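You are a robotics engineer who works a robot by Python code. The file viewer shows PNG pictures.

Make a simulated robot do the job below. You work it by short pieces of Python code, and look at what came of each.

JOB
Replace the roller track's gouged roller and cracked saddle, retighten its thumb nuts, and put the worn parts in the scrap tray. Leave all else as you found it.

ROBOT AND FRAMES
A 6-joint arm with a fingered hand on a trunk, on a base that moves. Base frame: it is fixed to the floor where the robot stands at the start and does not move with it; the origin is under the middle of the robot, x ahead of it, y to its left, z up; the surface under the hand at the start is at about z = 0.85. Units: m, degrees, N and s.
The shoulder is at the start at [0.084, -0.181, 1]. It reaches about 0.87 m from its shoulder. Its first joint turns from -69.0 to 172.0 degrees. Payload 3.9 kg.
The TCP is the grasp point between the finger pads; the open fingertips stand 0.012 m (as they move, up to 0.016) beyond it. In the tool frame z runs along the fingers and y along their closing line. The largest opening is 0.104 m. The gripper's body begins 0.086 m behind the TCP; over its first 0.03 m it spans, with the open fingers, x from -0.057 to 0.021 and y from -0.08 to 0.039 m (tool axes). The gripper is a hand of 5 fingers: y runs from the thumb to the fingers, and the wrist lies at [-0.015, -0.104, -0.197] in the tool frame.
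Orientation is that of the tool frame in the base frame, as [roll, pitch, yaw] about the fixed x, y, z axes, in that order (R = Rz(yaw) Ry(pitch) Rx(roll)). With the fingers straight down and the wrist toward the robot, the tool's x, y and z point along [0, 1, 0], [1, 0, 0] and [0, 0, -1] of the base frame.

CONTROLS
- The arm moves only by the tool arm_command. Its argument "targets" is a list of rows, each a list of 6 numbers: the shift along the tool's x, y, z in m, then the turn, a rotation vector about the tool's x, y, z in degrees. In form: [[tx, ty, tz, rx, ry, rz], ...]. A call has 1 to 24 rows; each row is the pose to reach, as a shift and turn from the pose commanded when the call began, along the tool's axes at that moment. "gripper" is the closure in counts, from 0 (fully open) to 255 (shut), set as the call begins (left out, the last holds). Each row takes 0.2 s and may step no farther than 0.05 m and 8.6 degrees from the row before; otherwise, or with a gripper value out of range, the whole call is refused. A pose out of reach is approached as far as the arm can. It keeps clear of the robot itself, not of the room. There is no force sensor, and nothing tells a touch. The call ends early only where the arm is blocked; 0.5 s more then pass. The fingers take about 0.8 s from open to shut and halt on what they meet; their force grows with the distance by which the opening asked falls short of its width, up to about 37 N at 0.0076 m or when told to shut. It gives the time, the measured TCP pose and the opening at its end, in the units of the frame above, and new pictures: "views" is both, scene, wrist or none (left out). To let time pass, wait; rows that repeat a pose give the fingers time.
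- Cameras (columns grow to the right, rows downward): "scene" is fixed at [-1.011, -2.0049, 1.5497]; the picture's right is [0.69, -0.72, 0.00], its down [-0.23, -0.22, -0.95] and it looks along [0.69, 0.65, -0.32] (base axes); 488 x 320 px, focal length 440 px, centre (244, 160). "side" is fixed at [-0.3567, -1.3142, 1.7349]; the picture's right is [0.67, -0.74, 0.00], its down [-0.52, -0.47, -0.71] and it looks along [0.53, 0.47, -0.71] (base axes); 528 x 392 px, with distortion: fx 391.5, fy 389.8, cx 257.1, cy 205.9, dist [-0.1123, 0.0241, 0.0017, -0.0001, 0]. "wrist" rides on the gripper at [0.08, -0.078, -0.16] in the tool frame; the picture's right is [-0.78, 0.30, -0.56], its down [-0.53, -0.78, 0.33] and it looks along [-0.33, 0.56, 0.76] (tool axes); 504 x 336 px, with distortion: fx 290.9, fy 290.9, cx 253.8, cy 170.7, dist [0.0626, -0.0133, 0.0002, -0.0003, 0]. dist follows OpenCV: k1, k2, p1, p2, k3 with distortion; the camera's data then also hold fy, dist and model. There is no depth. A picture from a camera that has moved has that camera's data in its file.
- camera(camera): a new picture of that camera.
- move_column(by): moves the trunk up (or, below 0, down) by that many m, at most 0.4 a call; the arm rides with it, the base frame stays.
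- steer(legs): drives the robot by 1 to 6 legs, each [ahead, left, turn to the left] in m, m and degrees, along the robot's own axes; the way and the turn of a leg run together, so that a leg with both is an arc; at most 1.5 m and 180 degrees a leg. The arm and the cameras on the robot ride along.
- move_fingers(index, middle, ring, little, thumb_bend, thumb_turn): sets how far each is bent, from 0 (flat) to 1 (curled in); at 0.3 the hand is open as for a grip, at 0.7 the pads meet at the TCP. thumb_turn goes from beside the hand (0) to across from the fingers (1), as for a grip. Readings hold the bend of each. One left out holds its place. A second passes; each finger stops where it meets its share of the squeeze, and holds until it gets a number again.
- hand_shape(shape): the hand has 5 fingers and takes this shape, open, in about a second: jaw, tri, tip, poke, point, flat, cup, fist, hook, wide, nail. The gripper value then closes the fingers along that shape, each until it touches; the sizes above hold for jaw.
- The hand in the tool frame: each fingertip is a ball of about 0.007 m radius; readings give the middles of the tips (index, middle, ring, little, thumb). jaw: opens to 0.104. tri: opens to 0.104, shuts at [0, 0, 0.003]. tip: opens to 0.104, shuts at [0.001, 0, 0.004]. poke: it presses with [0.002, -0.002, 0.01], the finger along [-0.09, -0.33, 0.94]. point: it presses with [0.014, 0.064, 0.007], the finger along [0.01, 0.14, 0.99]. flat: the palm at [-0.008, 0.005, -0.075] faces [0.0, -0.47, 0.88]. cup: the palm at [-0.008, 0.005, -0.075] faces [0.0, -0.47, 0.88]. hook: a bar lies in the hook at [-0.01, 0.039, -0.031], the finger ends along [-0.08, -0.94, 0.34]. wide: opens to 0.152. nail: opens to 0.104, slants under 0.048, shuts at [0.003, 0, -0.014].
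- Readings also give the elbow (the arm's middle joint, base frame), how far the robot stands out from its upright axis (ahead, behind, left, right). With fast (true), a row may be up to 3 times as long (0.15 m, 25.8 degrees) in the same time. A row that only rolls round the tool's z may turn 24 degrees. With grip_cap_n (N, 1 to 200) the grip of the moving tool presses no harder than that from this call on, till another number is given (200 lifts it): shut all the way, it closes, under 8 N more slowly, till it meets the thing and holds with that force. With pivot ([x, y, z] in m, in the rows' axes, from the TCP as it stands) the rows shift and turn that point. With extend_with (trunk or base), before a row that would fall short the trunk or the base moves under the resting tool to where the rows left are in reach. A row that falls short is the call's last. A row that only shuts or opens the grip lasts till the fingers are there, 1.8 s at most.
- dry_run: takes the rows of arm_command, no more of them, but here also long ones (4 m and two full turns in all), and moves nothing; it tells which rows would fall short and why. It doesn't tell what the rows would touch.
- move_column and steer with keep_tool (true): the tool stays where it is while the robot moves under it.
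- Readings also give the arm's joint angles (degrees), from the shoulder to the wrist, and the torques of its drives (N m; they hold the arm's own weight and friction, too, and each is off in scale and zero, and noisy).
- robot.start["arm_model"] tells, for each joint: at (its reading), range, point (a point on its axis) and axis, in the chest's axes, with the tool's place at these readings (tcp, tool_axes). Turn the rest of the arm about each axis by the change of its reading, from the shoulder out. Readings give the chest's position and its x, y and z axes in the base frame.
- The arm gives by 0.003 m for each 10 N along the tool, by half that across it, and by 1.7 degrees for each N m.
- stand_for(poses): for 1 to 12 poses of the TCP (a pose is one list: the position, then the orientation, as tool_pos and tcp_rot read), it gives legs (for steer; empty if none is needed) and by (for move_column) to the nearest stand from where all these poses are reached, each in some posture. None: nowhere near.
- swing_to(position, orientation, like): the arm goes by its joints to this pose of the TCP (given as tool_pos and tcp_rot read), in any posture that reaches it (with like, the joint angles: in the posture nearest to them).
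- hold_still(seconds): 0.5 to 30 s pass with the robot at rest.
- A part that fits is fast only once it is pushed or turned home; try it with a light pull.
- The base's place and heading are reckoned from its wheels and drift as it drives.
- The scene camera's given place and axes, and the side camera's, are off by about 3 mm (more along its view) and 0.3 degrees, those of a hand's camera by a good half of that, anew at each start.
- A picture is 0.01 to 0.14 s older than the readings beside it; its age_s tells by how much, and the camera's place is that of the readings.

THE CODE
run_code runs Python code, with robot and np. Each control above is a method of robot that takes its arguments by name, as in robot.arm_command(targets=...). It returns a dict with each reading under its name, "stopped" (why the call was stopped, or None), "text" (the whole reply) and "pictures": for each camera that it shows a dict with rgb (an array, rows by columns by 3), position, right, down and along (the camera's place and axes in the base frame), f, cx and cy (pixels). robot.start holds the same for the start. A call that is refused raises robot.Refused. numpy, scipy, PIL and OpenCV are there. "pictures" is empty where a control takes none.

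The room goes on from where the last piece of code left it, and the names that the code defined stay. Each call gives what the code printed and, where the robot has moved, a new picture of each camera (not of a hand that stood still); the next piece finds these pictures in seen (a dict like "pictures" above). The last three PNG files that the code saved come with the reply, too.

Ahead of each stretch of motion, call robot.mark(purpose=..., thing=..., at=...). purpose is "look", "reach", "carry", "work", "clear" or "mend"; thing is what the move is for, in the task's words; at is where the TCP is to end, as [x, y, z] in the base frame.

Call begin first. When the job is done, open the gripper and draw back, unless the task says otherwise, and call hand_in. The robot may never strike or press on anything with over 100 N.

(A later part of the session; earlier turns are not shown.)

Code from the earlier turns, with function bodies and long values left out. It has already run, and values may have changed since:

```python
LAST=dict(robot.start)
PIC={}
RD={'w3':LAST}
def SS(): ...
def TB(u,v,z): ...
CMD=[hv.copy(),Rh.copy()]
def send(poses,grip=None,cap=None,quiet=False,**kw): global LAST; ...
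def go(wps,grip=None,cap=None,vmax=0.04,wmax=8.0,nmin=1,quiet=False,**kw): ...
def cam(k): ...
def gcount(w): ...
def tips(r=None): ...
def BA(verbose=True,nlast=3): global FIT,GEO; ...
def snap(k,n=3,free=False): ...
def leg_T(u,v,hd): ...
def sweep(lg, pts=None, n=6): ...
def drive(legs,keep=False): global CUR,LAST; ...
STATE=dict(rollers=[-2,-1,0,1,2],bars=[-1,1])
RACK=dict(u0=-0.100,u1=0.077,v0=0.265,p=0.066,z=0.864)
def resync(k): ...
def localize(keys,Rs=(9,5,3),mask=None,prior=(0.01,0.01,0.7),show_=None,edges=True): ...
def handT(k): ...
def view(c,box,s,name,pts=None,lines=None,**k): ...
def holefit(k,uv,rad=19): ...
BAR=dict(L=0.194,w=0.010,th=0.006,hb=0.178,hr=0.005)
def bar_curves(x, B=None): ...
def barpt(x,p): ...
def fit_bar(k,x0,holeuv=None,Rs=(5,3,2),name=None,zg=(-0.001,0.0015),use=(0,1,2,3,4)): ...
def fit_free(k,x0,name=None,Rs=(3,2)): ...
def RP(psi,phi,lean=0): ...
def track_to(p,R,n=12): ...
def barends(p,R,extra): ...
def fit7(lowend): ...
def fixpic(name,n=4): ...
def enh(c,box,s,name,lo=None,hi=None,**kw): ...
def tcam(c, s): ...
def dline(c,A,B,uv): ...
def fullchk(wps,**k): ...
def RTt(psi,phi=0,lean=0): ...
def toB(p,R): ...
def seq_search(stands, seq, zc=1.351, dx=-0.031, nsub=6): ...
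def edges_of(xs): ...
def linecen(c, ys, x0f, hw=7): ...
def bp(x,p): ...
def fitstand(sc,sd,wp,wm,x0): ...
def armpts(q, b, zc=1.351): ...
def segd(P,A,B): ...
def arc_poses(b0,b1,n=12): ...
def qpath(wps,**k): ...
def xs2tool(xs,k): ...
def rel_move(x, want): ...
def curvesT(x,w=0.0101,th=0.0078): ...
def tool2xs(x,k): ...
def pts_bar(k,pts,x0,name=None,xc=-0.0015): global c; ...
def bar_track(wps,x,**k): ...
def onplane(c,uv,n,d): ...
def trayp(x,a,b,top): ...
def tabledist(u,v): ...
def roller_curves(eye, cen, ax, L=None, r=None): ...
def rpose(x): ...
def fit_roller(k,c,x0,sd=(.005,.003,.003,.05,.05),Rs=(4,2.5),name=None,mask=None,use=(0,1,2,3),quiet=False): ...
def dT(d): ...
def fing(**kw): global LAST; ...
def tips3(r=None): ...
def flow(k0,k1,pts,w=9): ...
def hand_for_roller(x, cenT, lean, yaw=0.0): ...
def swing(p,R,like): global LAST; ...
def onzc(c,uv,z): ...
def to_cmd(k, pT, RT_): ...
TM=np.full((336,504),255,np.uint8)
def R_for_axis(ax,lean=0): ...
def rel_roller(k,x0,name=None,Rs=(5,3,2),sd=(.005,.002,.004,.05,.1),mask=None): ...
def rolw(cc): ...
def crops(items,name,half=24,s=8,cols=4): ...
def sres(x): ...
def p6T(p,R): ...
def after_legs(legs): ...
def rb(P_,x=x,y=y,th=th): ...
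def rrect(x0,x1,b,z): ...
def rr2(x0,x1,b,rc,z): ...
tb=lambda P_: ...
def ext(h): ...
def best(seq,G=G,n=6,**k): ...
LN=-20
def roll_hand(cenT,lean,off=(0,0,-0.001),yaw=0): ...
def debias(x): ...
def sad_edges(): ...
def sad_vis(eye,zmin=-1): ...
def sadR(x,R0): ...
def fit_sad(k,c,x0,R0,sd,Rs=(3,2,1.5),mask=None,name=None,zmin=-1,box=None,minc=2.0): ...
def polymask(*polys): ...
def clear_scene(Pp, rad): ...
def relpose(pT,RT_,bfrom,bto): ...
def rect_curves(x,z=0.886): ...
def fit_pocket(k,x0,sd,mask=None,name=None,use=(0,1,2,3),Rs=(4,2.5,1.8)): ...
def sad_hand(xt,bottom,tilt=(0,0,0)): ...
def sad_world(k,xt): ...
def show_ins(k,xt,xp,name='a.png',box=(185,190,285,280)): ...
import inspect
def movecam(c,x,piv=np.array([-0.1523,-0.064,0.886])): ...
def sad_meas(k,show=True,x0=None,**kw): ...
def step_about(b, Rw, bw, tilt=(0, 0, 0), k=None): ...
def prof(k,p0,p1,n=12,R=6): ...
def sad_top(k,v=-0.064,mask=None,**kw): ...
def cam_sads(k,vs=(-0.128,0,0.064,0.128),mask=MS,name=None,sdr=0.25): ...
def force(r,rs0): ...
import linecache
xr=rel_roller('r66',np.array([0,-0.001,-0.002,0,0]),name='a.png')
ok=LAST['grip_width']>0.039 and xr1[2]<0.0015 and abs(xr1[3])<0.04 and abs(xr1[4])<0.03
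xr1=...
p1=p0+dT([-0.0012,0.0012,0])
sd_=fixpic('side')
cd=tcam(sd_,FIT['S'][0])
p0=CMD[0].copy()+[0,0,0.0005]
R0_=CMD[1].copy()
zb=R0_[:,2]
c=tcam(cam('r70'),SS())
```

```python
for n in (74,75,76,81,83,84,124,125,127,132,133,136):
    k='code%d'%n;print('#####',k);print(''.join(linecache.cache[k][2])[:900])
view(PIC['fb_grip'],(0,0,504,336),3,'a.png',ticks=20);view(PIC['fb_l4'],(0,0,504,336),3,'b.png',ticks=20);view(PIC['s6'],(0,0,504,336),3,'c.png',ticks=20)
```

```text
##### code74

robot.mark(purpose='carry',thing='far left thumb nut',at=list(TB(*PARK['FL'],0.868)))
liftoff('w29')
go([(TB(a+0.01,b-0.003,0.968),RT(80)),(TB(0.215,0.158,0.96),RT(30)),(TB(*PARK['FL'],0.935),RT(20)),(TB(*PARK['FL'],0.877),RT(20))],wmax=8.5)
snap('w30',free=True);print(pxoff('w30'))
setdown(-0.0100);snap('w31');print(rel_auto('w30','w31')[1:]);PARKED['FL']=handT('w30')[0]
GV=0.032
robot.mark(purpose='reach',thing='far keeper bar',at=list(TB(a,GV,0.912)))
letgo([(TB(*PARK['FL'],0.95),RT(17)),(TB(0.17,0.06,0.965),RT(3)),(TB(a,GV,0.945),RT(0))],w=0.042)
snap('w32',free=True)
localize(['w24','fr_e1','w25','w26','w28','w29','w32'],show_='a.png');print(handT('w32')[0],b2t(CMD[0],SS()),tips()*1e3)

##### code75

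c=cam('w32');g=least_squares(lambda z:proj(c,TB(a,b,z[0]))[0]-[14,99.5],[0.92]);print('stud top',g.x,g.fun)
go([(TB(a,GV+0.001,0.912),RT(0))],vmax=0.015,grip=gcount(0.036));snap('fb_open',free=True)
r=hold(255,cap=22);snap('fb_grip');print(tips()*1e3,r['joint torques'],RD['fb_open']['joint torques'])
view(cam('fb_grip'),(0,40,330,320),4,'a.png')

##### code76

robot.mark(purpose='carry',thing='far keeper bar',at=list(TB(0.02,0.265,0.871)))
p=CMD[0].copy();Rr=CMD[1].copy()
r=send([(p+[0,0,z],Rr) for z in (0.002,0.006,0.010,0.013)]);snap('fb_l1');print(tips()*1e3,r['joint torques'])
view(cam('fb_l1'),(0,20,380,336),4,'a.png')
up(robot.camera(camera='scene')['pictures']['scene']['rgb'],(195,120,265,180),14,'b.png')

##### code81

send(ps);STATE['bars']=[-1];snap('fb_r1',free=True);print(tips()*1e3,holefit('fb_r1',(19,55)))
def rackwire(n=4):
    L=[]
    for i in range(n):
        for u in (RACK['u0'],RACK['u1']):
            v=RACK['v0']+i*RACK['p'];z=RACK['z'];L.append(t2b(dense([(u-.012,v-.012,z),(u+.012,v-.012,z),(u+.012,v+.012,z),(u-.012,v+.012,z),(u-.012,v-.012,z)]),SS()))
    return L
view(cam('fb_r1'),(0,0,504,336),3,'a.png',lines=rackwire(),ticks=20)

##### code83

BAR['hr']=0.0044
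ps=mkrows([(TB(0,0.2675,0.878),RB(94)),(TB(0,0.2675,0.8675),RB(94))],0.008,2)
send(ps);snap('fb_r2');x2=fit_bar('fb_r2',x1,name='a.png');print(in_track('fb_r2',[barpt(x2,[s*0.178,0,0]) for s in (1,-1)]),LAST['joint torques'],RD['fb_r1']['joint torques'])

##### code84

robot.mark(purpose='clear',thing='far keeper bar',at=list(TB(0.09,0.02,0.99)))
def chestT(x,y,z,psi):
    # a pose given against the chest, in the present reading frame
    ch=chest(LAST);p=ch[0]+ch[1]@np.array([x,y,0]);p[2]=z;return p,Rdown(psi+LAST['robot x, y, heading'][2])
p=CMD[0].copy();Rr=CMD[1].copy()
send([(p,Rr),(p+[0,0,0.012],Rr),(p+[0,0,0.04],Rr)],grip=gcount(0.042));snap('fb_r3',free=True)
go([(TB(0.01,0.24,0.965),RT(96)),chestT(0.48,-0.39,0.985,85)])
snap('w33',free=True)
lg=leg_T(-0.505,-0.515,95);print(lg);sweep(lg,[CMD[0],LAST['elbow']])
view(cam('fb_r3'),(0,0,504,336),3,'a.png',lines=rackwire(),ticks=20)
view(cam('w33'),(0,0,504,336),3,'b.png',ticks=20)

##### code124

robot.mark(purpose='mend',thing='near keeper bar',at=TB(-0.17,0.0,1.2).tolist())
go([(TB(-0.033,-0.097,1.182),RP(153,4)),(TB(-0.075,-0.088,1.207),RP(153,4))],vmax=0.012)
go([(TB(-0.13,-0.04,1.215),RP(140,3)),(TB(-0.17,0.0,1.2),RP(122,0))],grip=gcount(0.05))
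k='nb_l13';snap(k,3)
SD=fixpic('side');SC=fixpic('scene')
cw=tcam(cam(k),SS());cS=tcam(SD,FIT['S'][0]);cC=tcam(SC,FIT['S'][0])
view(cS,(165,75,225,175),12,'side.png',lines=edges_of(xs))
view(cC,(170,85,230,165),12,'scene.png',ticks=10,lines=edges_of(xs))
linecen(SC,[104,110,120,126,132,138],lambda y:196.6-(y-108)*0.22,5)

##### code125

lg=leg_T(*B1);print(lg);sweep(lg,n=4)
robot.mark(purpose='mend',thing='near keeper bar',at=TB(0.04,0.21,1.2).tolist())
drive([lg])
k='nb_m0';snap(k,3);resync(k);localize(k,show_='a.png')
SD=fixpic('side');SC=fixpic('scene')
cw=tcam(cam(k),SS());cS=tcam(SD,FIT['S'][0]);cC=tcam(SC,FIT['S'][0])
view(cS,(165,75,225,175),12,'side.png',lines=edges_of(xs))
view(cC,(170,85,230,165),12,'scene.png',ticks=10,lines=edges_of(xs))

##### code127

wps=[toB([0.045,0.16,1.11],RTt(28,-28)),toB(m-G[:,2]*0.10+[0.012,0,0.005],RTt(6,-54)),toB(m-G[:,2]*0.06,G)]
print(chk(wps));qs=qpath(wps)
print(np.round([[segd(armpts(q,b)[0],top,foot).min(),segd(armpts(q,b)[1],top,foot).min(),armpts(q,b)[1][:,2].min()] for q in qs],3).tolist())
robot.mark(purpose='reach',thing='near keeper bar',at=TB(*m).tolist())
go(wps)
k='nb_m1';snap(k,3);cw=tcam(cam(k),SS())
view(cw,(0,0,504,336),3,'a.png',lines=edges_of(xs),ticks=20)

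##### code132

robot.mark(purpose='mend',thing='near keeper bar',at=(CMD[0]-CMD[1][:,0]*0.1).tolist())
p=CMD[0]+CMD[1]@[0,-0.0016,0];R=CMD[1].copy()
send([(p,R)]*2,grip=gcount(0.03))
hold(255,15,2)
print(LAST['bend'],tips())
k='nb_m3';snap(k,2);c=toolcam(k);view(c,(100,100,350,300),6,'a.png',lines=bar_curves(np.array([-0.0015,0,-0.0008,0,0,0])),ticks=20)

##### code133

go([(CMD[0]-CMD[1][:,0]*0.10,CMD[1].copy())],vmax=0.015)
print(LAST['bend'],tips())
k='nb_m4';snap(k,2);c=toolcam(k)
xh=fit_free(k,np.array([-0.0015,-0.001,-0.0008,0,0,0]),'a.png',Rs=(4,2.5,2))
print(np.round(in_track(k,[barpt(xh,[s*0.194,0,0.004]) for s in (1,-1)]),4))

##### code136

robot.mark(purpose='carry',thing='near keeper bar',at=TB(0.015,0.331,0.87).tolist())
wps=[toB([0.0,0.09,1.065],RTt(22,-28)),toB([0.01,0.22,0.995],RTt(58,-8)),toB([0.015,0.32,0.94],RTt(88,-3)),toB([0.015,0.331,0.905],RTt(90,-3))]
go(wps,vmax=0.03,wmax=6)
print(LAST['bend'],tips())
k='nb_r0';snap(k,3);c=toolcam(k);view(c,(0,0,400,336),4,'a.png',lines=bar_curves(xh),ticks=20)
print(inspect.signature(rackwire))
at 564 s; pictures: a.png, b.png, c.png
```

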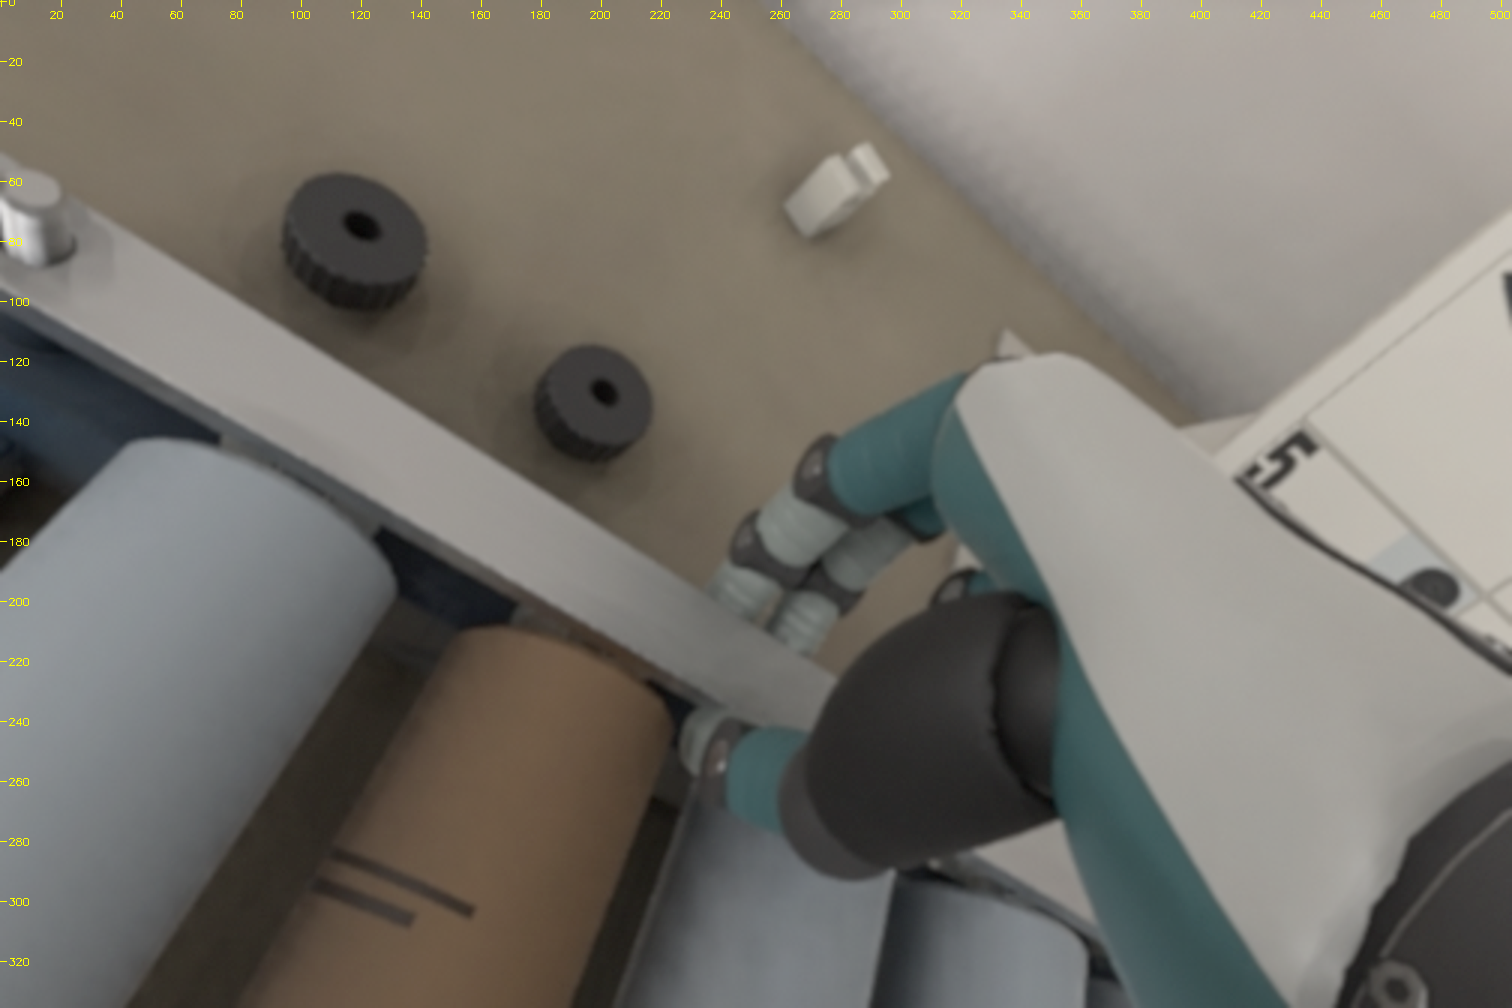

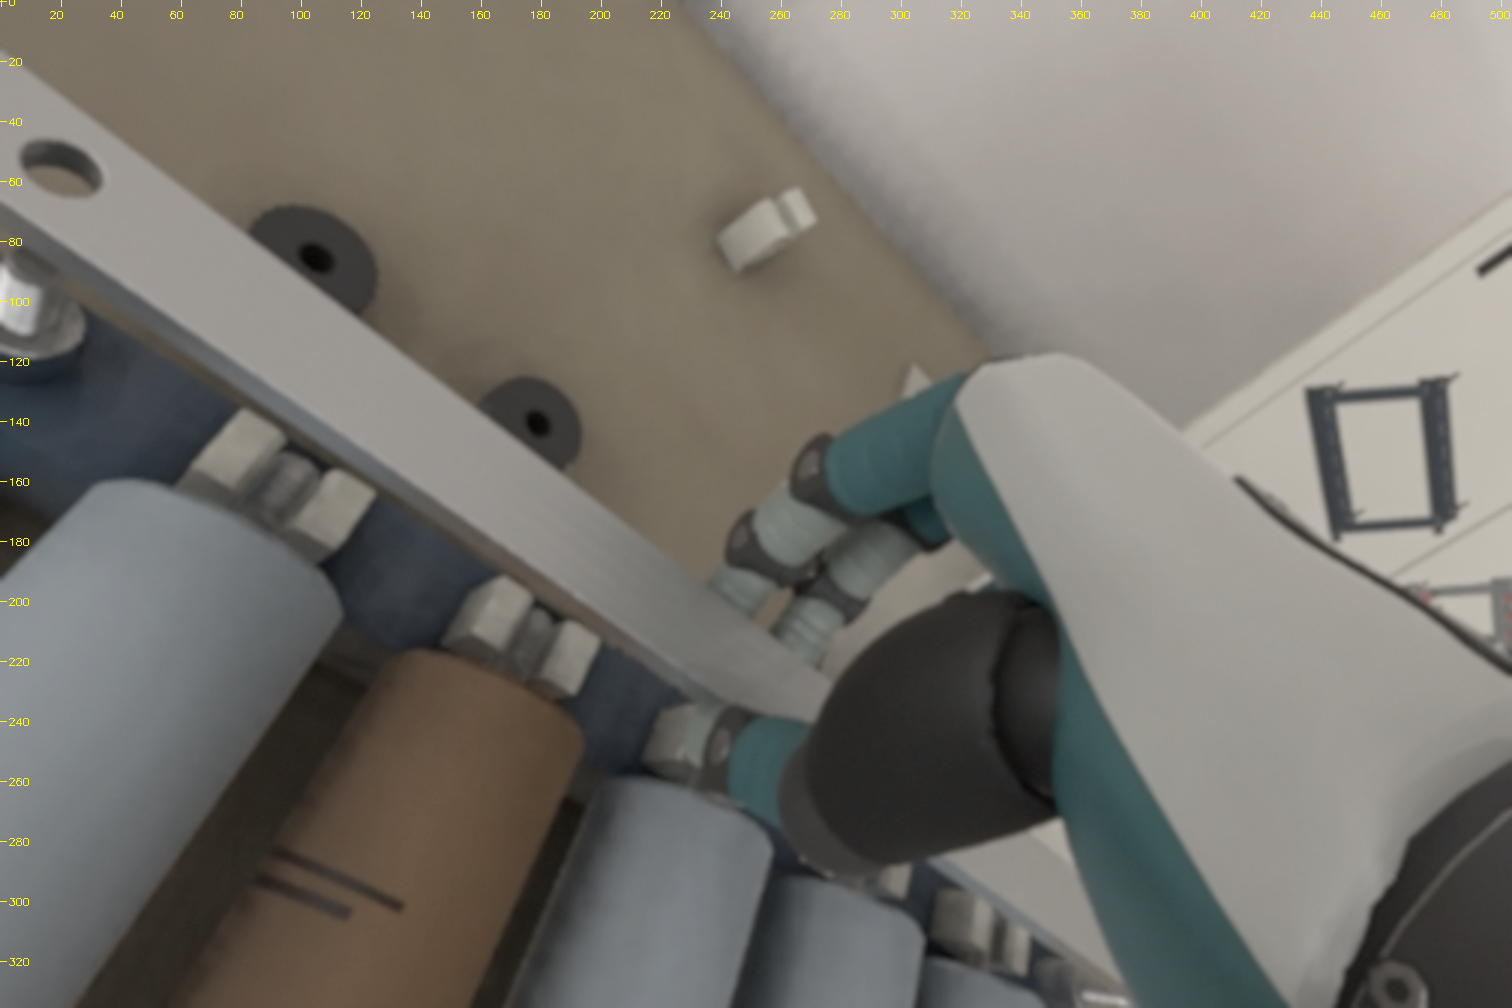

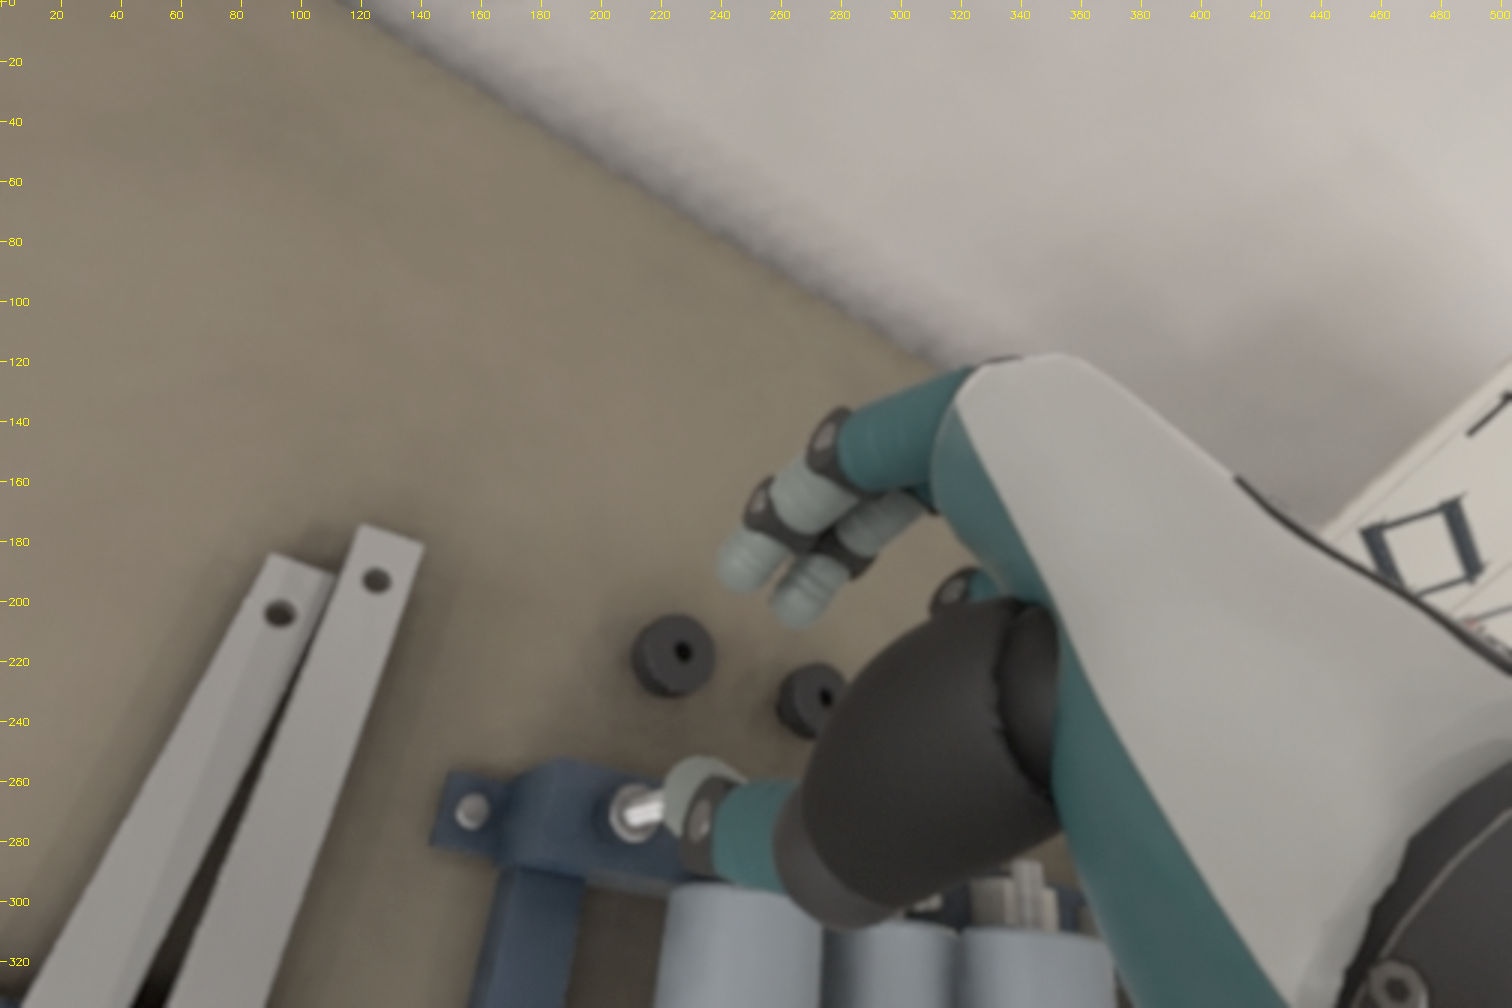

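```python
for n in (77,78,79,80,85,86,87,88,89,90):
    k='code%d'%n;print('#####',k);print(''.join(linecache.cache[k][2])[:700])
for k in ['fb_open','fb_grip','fb_l1','fb_l2','fb_l3','fb_l4','fb_r1','fb_r2','nb_open','nb_grip','nb_l1','nb_l2','nb_l3','nb_m2','nb_m3','nb_m4','nb_r0']:
    print(k,RD[k]['clock'],RD[k]['grip_width'],(tips(RD[k])*1e3).round(1).tolist(),np.round(handT(k)[0],4),np.round(handT(k)[1][2],3))
from PIL import Image
def sheet(keys,box,s,name,cols=4):
    ims=[Image.fromarray(PIC[k]['rgb'][box[1]:box[3],box[0]:box[2]]).resize(((box[2]-box[0])*s,(box[3]-box[1])*s),Image.BICUBIC) for k in keys]
    w,h=ims[0].size;S_=Image.new('RGB',(w*cols,h*((len(ims)+cols-1)//cols)))
    for i,im in enumerate(ims): S_.paste(im,((i%cols)*w,(i//cols)*h))
    S_.save(name)
sheet(['fb_grip','fb_l1','fb_l4','fb_r1','nb_grip','nb_l1','nb_l2','nb_m4'],(195,165,295,275),4,'a.png')
```

```text
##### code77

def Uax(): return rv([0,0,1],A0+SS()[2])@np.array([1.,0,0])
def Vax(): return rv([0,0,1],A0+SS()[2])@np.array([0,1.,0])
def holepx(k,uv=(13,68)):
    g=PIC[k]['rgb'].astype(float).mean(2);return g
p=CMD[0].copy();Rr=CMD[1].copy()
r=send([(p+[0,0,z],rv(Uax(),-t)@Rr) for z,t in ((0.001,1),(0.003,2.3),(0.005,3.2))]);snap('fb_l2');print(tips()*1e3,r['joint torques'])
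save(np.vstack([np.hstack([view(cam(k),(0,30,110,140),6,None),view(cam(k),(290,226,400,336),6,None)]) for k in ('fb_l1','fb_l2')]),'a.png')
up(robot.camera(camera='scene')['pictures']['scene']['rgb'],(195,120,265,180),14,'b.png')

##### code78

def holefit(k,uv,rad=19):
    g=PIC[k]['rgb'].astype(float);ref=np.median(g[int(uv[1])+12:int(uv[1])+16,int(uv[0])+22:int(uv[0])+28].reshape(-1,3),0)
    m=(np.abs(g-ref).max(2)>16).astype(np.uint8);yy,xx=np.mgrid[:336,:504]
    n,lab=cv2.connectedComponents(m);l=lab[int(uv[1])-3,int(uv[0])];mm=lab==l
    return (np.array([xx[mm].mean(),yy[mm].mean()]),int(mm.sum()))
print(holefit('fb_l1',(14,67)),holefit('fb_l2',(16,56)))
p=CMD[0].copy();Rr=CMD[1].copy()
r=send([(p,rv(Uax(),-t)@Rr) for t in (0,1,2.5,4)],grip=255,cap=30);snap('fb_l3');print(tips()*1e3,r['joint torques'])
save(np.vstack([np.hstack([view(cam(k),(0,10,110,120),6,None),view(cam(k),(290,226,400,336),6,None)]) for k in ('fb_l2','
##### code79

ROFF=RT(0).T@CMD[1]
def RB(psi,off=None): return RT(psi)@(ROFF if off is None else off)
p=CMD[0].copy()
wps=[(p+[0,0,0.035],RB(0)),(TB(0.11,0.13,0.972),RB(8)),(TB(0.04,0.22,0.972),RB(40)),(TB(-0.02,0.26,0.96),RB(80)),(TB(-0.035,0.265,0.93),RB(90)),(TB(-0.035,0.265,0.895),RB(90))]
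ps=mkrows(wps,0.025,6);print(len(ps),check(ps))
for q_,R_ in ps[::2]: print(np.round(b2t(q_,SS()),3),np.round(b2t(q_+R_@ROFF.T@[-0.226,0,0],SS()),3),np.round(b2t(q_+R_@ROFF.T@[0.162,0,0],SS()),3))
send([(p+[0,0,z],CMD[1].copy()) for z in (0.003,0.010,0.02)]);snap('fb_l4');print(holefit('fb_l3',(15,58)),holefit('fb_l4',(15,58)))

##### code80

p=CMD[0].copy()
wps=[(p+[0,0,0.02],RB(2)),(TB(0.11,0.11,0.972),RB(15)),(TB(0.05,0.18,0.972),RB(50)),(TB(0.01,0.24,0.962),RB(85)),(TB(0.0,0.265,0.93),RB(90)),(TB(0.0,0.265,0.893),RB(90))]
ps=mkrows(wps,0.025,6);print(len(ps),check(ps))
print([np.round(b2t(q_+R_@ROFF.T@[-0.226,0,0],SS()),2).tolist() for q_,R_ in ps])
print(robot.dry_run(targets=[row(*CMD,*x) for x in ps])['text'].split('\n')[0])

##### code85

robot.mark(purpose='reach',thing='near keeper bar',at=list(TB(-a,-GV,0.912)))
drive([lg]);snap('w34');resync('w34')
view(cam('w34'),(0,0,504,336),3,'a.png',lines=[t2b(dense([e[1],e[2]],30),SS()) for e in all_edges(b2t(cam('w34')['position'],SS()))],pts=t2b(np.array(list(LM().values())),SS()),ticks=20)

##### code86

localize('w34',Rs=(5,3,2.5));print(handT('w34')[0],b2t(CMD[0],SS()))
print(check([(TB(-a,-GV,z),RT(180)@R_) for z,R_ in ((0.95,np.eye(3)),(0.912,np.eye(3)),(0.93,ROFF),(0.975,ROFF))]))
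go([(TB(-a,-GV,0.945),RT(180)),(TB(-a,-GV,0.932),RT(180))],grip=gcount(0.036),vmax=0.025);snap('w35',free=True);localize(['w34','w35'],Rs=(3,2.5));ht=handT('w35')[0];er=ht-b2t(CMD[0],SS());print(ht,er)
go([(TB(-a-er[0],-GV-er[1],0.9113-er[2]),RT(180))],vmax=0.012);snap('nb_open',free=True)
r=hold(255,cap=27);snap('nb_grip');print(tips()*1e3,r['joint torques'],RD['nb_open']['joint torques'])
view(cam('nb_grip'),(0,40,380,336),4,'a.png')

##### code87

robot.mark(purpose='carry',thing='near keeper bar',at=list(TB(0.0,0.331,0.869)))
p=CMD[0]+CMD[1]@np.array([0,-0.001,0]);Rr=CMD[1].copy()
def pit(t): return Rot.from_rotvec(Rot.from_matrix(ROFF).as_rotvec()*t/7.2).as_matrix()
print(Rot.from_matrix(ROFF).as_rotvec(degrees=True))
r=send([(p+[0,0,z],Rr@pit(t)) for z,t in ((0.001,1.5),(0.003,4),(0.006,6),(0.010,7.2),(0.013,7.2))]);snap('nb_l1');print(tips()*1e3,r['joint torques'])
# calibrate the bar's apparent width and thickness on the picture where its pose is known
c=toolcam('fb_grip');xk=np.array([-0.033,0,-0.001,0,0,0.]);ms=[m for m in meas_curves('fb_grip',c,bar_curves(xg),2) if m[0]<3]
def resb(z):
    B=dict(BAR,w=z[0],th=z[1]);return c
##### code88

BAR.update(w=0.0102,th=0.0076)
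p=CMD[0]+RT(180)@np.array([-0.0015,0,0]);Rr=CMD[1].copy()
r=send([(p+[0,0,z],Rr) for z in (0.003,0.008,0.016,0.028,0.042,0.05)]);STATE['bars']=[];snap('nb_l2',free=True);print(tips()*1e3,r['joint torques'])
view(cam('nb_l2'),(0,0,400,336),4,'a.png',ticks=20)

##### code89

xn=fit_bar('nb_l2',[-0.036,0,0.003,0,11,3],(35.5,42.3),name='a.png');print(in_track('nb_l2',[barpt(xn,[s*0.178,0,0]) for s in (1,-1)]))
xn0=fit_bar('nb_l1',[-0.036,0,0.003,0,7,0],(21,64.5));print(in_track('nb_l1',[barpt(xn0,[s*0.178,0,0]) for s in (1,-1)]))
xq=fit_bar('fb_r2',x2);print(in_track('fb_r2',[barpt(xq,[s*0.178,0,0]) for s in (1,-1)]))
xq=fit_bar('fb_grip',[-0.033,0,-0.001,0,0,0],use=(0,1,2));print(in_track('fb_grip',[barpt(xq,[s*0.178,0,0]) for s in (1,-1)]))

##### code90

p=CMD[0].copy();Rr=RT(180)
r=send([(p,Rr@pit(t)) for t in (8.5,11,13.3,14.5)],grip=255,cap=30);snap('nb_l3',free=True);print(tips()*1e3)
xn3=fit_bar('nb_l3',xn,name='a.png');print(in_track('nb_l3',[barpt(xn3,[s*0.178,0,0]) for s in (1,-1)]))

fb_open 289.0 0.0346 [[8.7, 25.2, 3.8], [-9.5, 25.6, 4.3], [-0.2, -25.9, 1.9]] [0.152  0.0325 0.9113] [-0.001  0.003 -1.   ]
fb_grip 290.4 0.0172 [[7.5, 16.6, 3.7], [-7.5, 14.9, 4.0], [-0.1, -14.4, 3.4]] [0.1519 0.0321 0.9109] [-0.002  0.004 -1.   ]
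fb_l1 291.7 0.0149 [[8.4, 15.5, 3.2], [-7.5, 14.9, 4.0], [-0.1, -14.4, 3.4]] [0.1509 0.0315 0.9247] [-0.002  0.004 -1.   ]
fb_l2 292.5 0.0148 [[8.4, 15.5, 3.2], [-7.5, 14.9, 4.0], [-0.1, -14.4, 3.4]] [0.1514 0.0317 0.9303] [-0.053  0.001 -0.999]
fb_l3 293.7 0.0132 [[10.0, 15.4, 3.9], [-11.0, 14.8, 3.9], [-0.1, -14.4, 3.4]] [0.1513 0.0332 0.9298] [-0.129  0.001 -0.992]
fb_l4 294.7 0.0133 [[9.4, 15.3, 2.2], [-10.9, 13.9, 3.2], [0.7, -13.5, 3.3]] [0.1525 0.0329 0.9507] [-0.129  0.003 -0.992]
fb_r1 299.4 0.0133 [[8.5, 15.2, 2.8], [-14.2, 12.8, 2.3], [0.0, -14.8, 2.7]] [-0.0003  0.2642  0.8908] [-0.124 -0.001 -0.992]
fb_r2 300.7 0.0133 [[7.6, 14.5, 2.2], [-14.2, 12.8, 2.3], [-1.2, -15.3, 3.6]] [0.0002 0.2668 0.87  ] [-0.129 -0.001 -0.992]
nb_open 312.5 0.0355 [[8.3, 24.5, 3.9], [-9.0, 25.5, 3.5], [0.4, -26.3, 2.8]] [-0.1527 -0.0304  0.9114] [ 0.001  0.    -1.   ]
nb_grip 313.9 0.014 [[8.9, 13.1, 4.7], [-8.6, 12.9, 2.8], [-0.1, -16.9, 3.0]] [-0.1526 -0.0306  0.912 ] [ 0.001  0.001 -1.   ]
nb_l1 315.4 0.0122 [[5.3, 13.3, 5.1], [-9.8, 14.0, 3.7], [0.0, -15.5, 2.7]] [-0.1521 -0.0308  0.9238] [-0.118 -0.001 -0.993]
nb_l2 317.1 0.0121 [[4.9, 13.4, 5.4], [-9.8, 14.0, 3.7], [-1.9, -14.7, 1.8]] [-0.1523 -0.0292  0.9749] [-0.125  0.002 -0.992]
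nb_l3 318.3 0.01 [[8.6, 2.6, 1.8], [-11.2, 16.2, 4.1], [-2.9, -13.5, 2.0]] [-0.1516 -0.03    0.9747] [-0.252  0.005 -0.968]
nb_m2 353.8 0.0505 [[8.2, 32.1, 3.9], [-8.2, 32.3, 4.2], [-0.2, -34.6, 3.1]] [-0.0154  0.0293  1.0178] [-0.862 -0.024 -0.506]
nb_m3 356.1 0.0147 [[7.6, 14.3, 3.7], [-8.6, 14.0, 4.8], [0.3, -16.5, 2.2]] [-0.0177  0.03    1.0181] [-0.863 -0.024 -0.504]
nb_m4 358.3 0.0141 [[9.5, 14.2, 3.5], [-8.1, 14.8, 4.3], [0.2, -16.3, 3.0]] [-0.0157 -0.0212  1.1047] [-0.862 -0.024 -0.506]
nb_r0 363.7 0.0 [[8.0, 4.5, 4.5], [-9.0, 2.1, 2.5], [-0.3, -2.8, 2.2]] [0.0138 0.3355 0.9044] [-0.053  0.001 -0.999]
at 564 s; pictures: a.png
```

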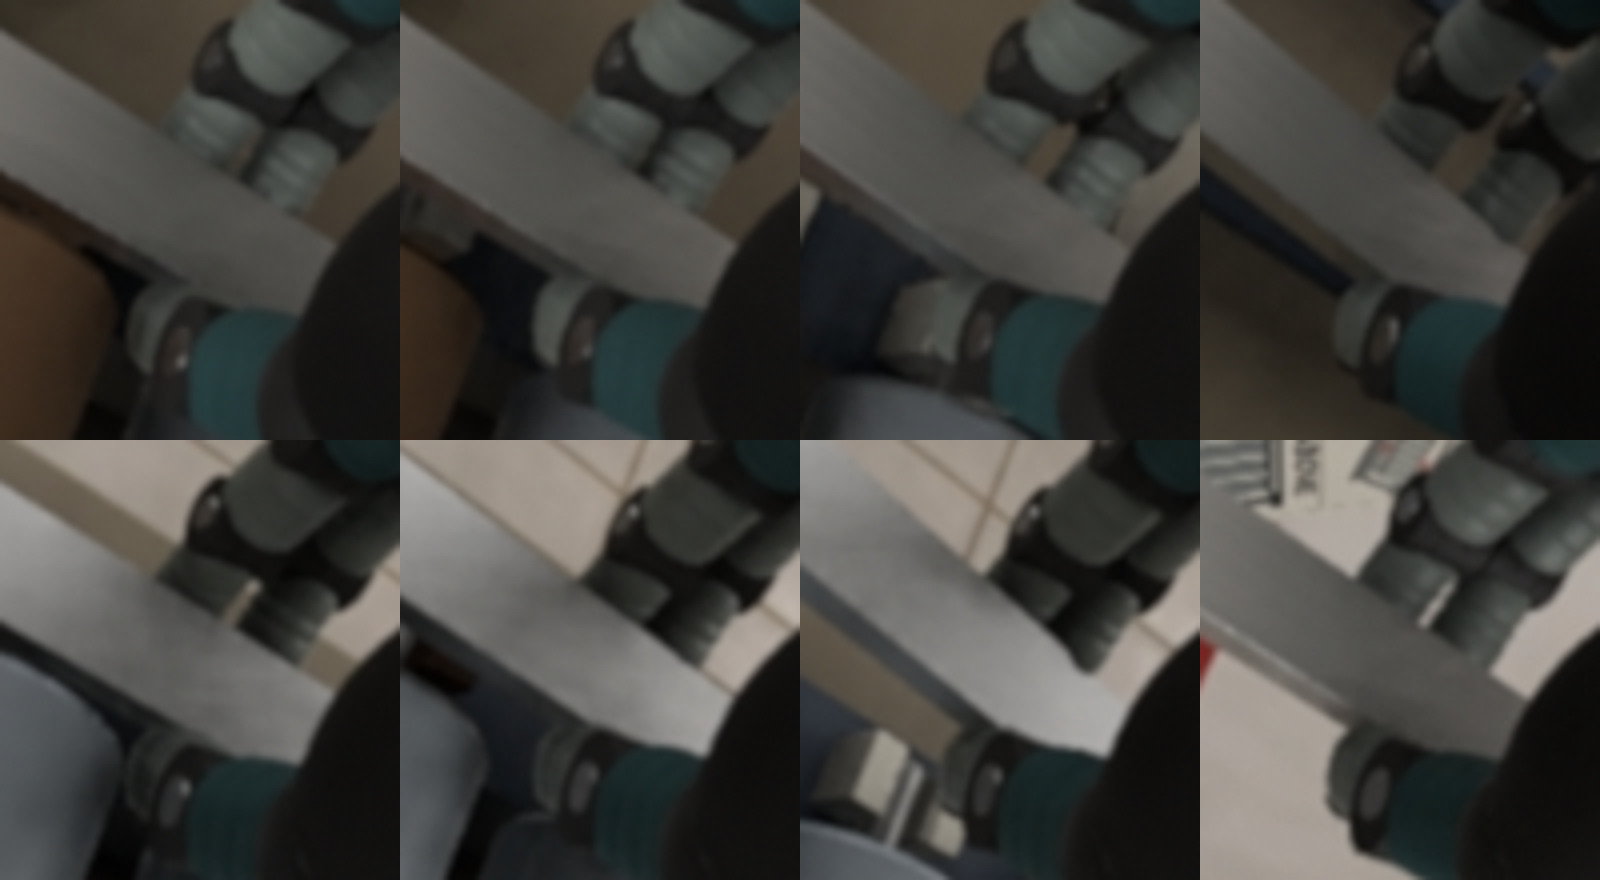

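```python
enh(PIC['fb_open'],(0,45,60,105),16,'a.png',ticks=10);enh(PIC['fb_l4'],(0,35,60,130),12,'b.png',ticks=10);enh(PIC['r65'],(105,0,185,55),16,'c.png',ticks=10)
```

```text
at 564 s; pictures: a.png, b.png, c.png
```

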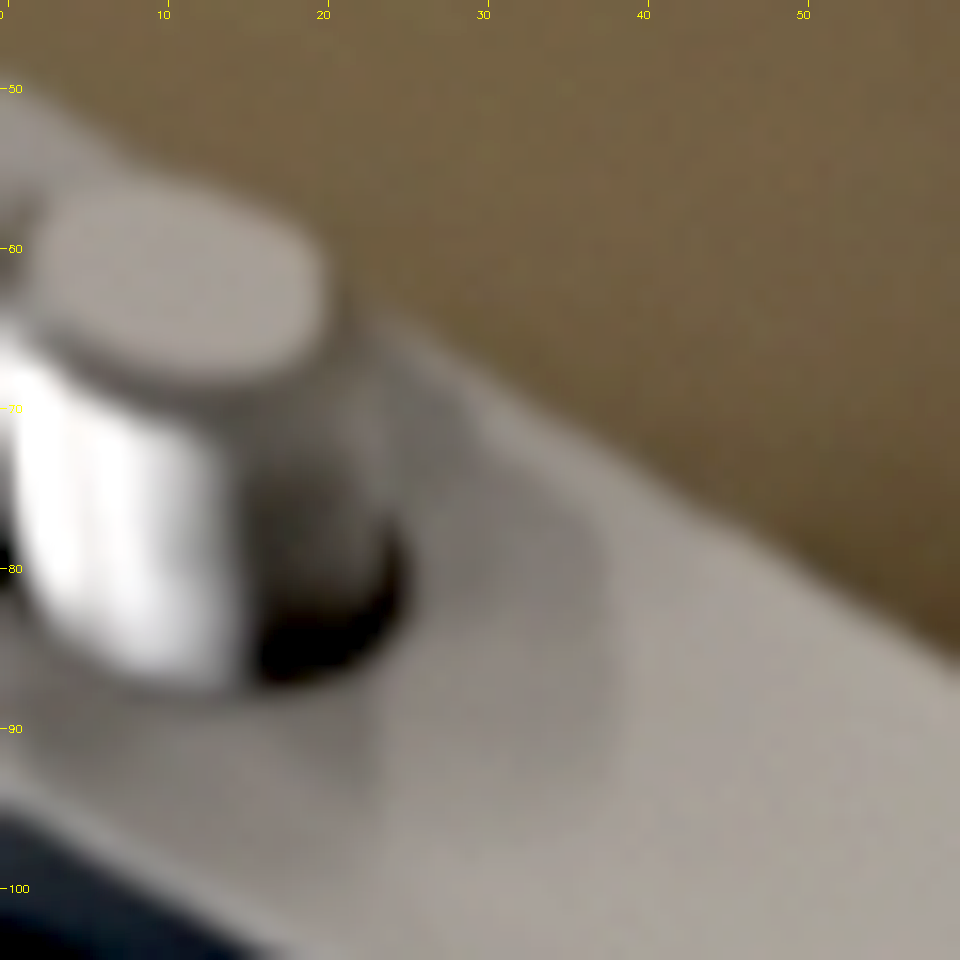

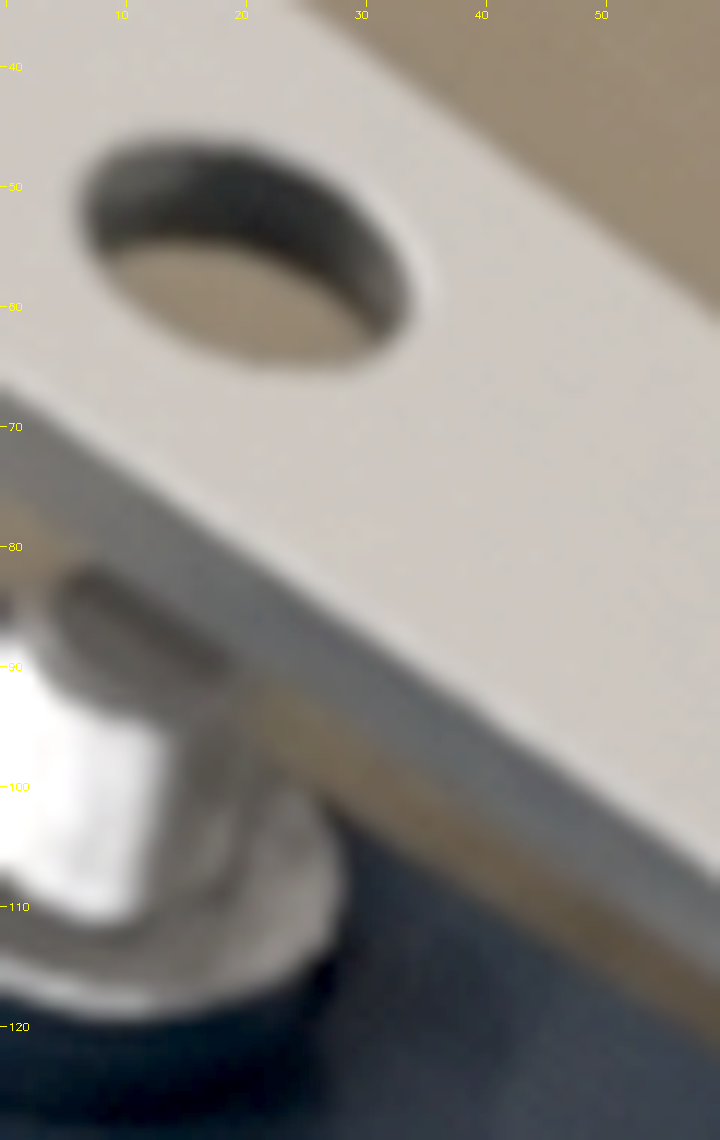

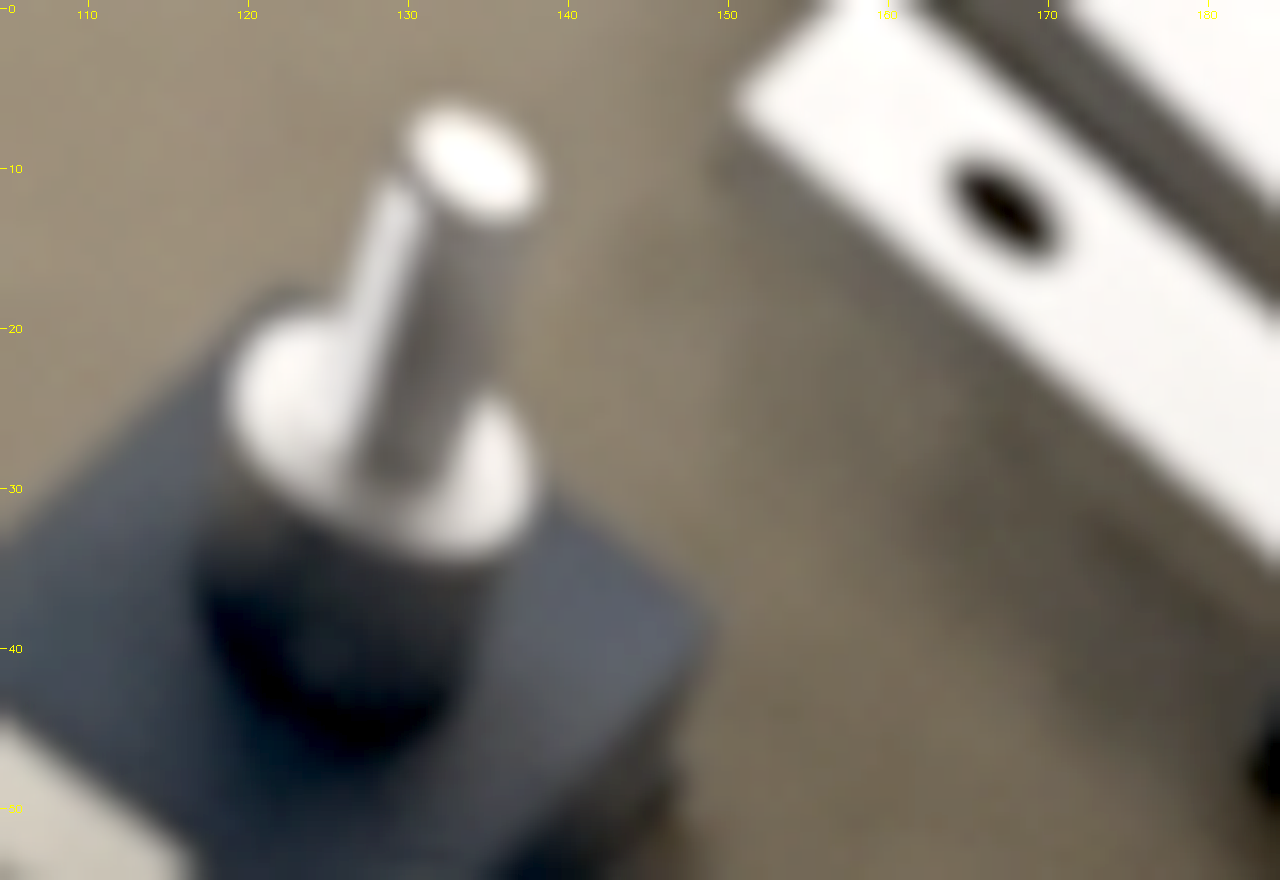

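```python
view(PIC['s11'],(0,0,504,336),3,'a.png',ticks=20);view(PIC['s10'],(0,0,504,336),3,'b.png',ticks=20);view(PIC['r41'],(0,0,504,336),3,'c.png',ticks=20)
```

```text
at 564 s; pictures: a.png, b.png, c.png
```

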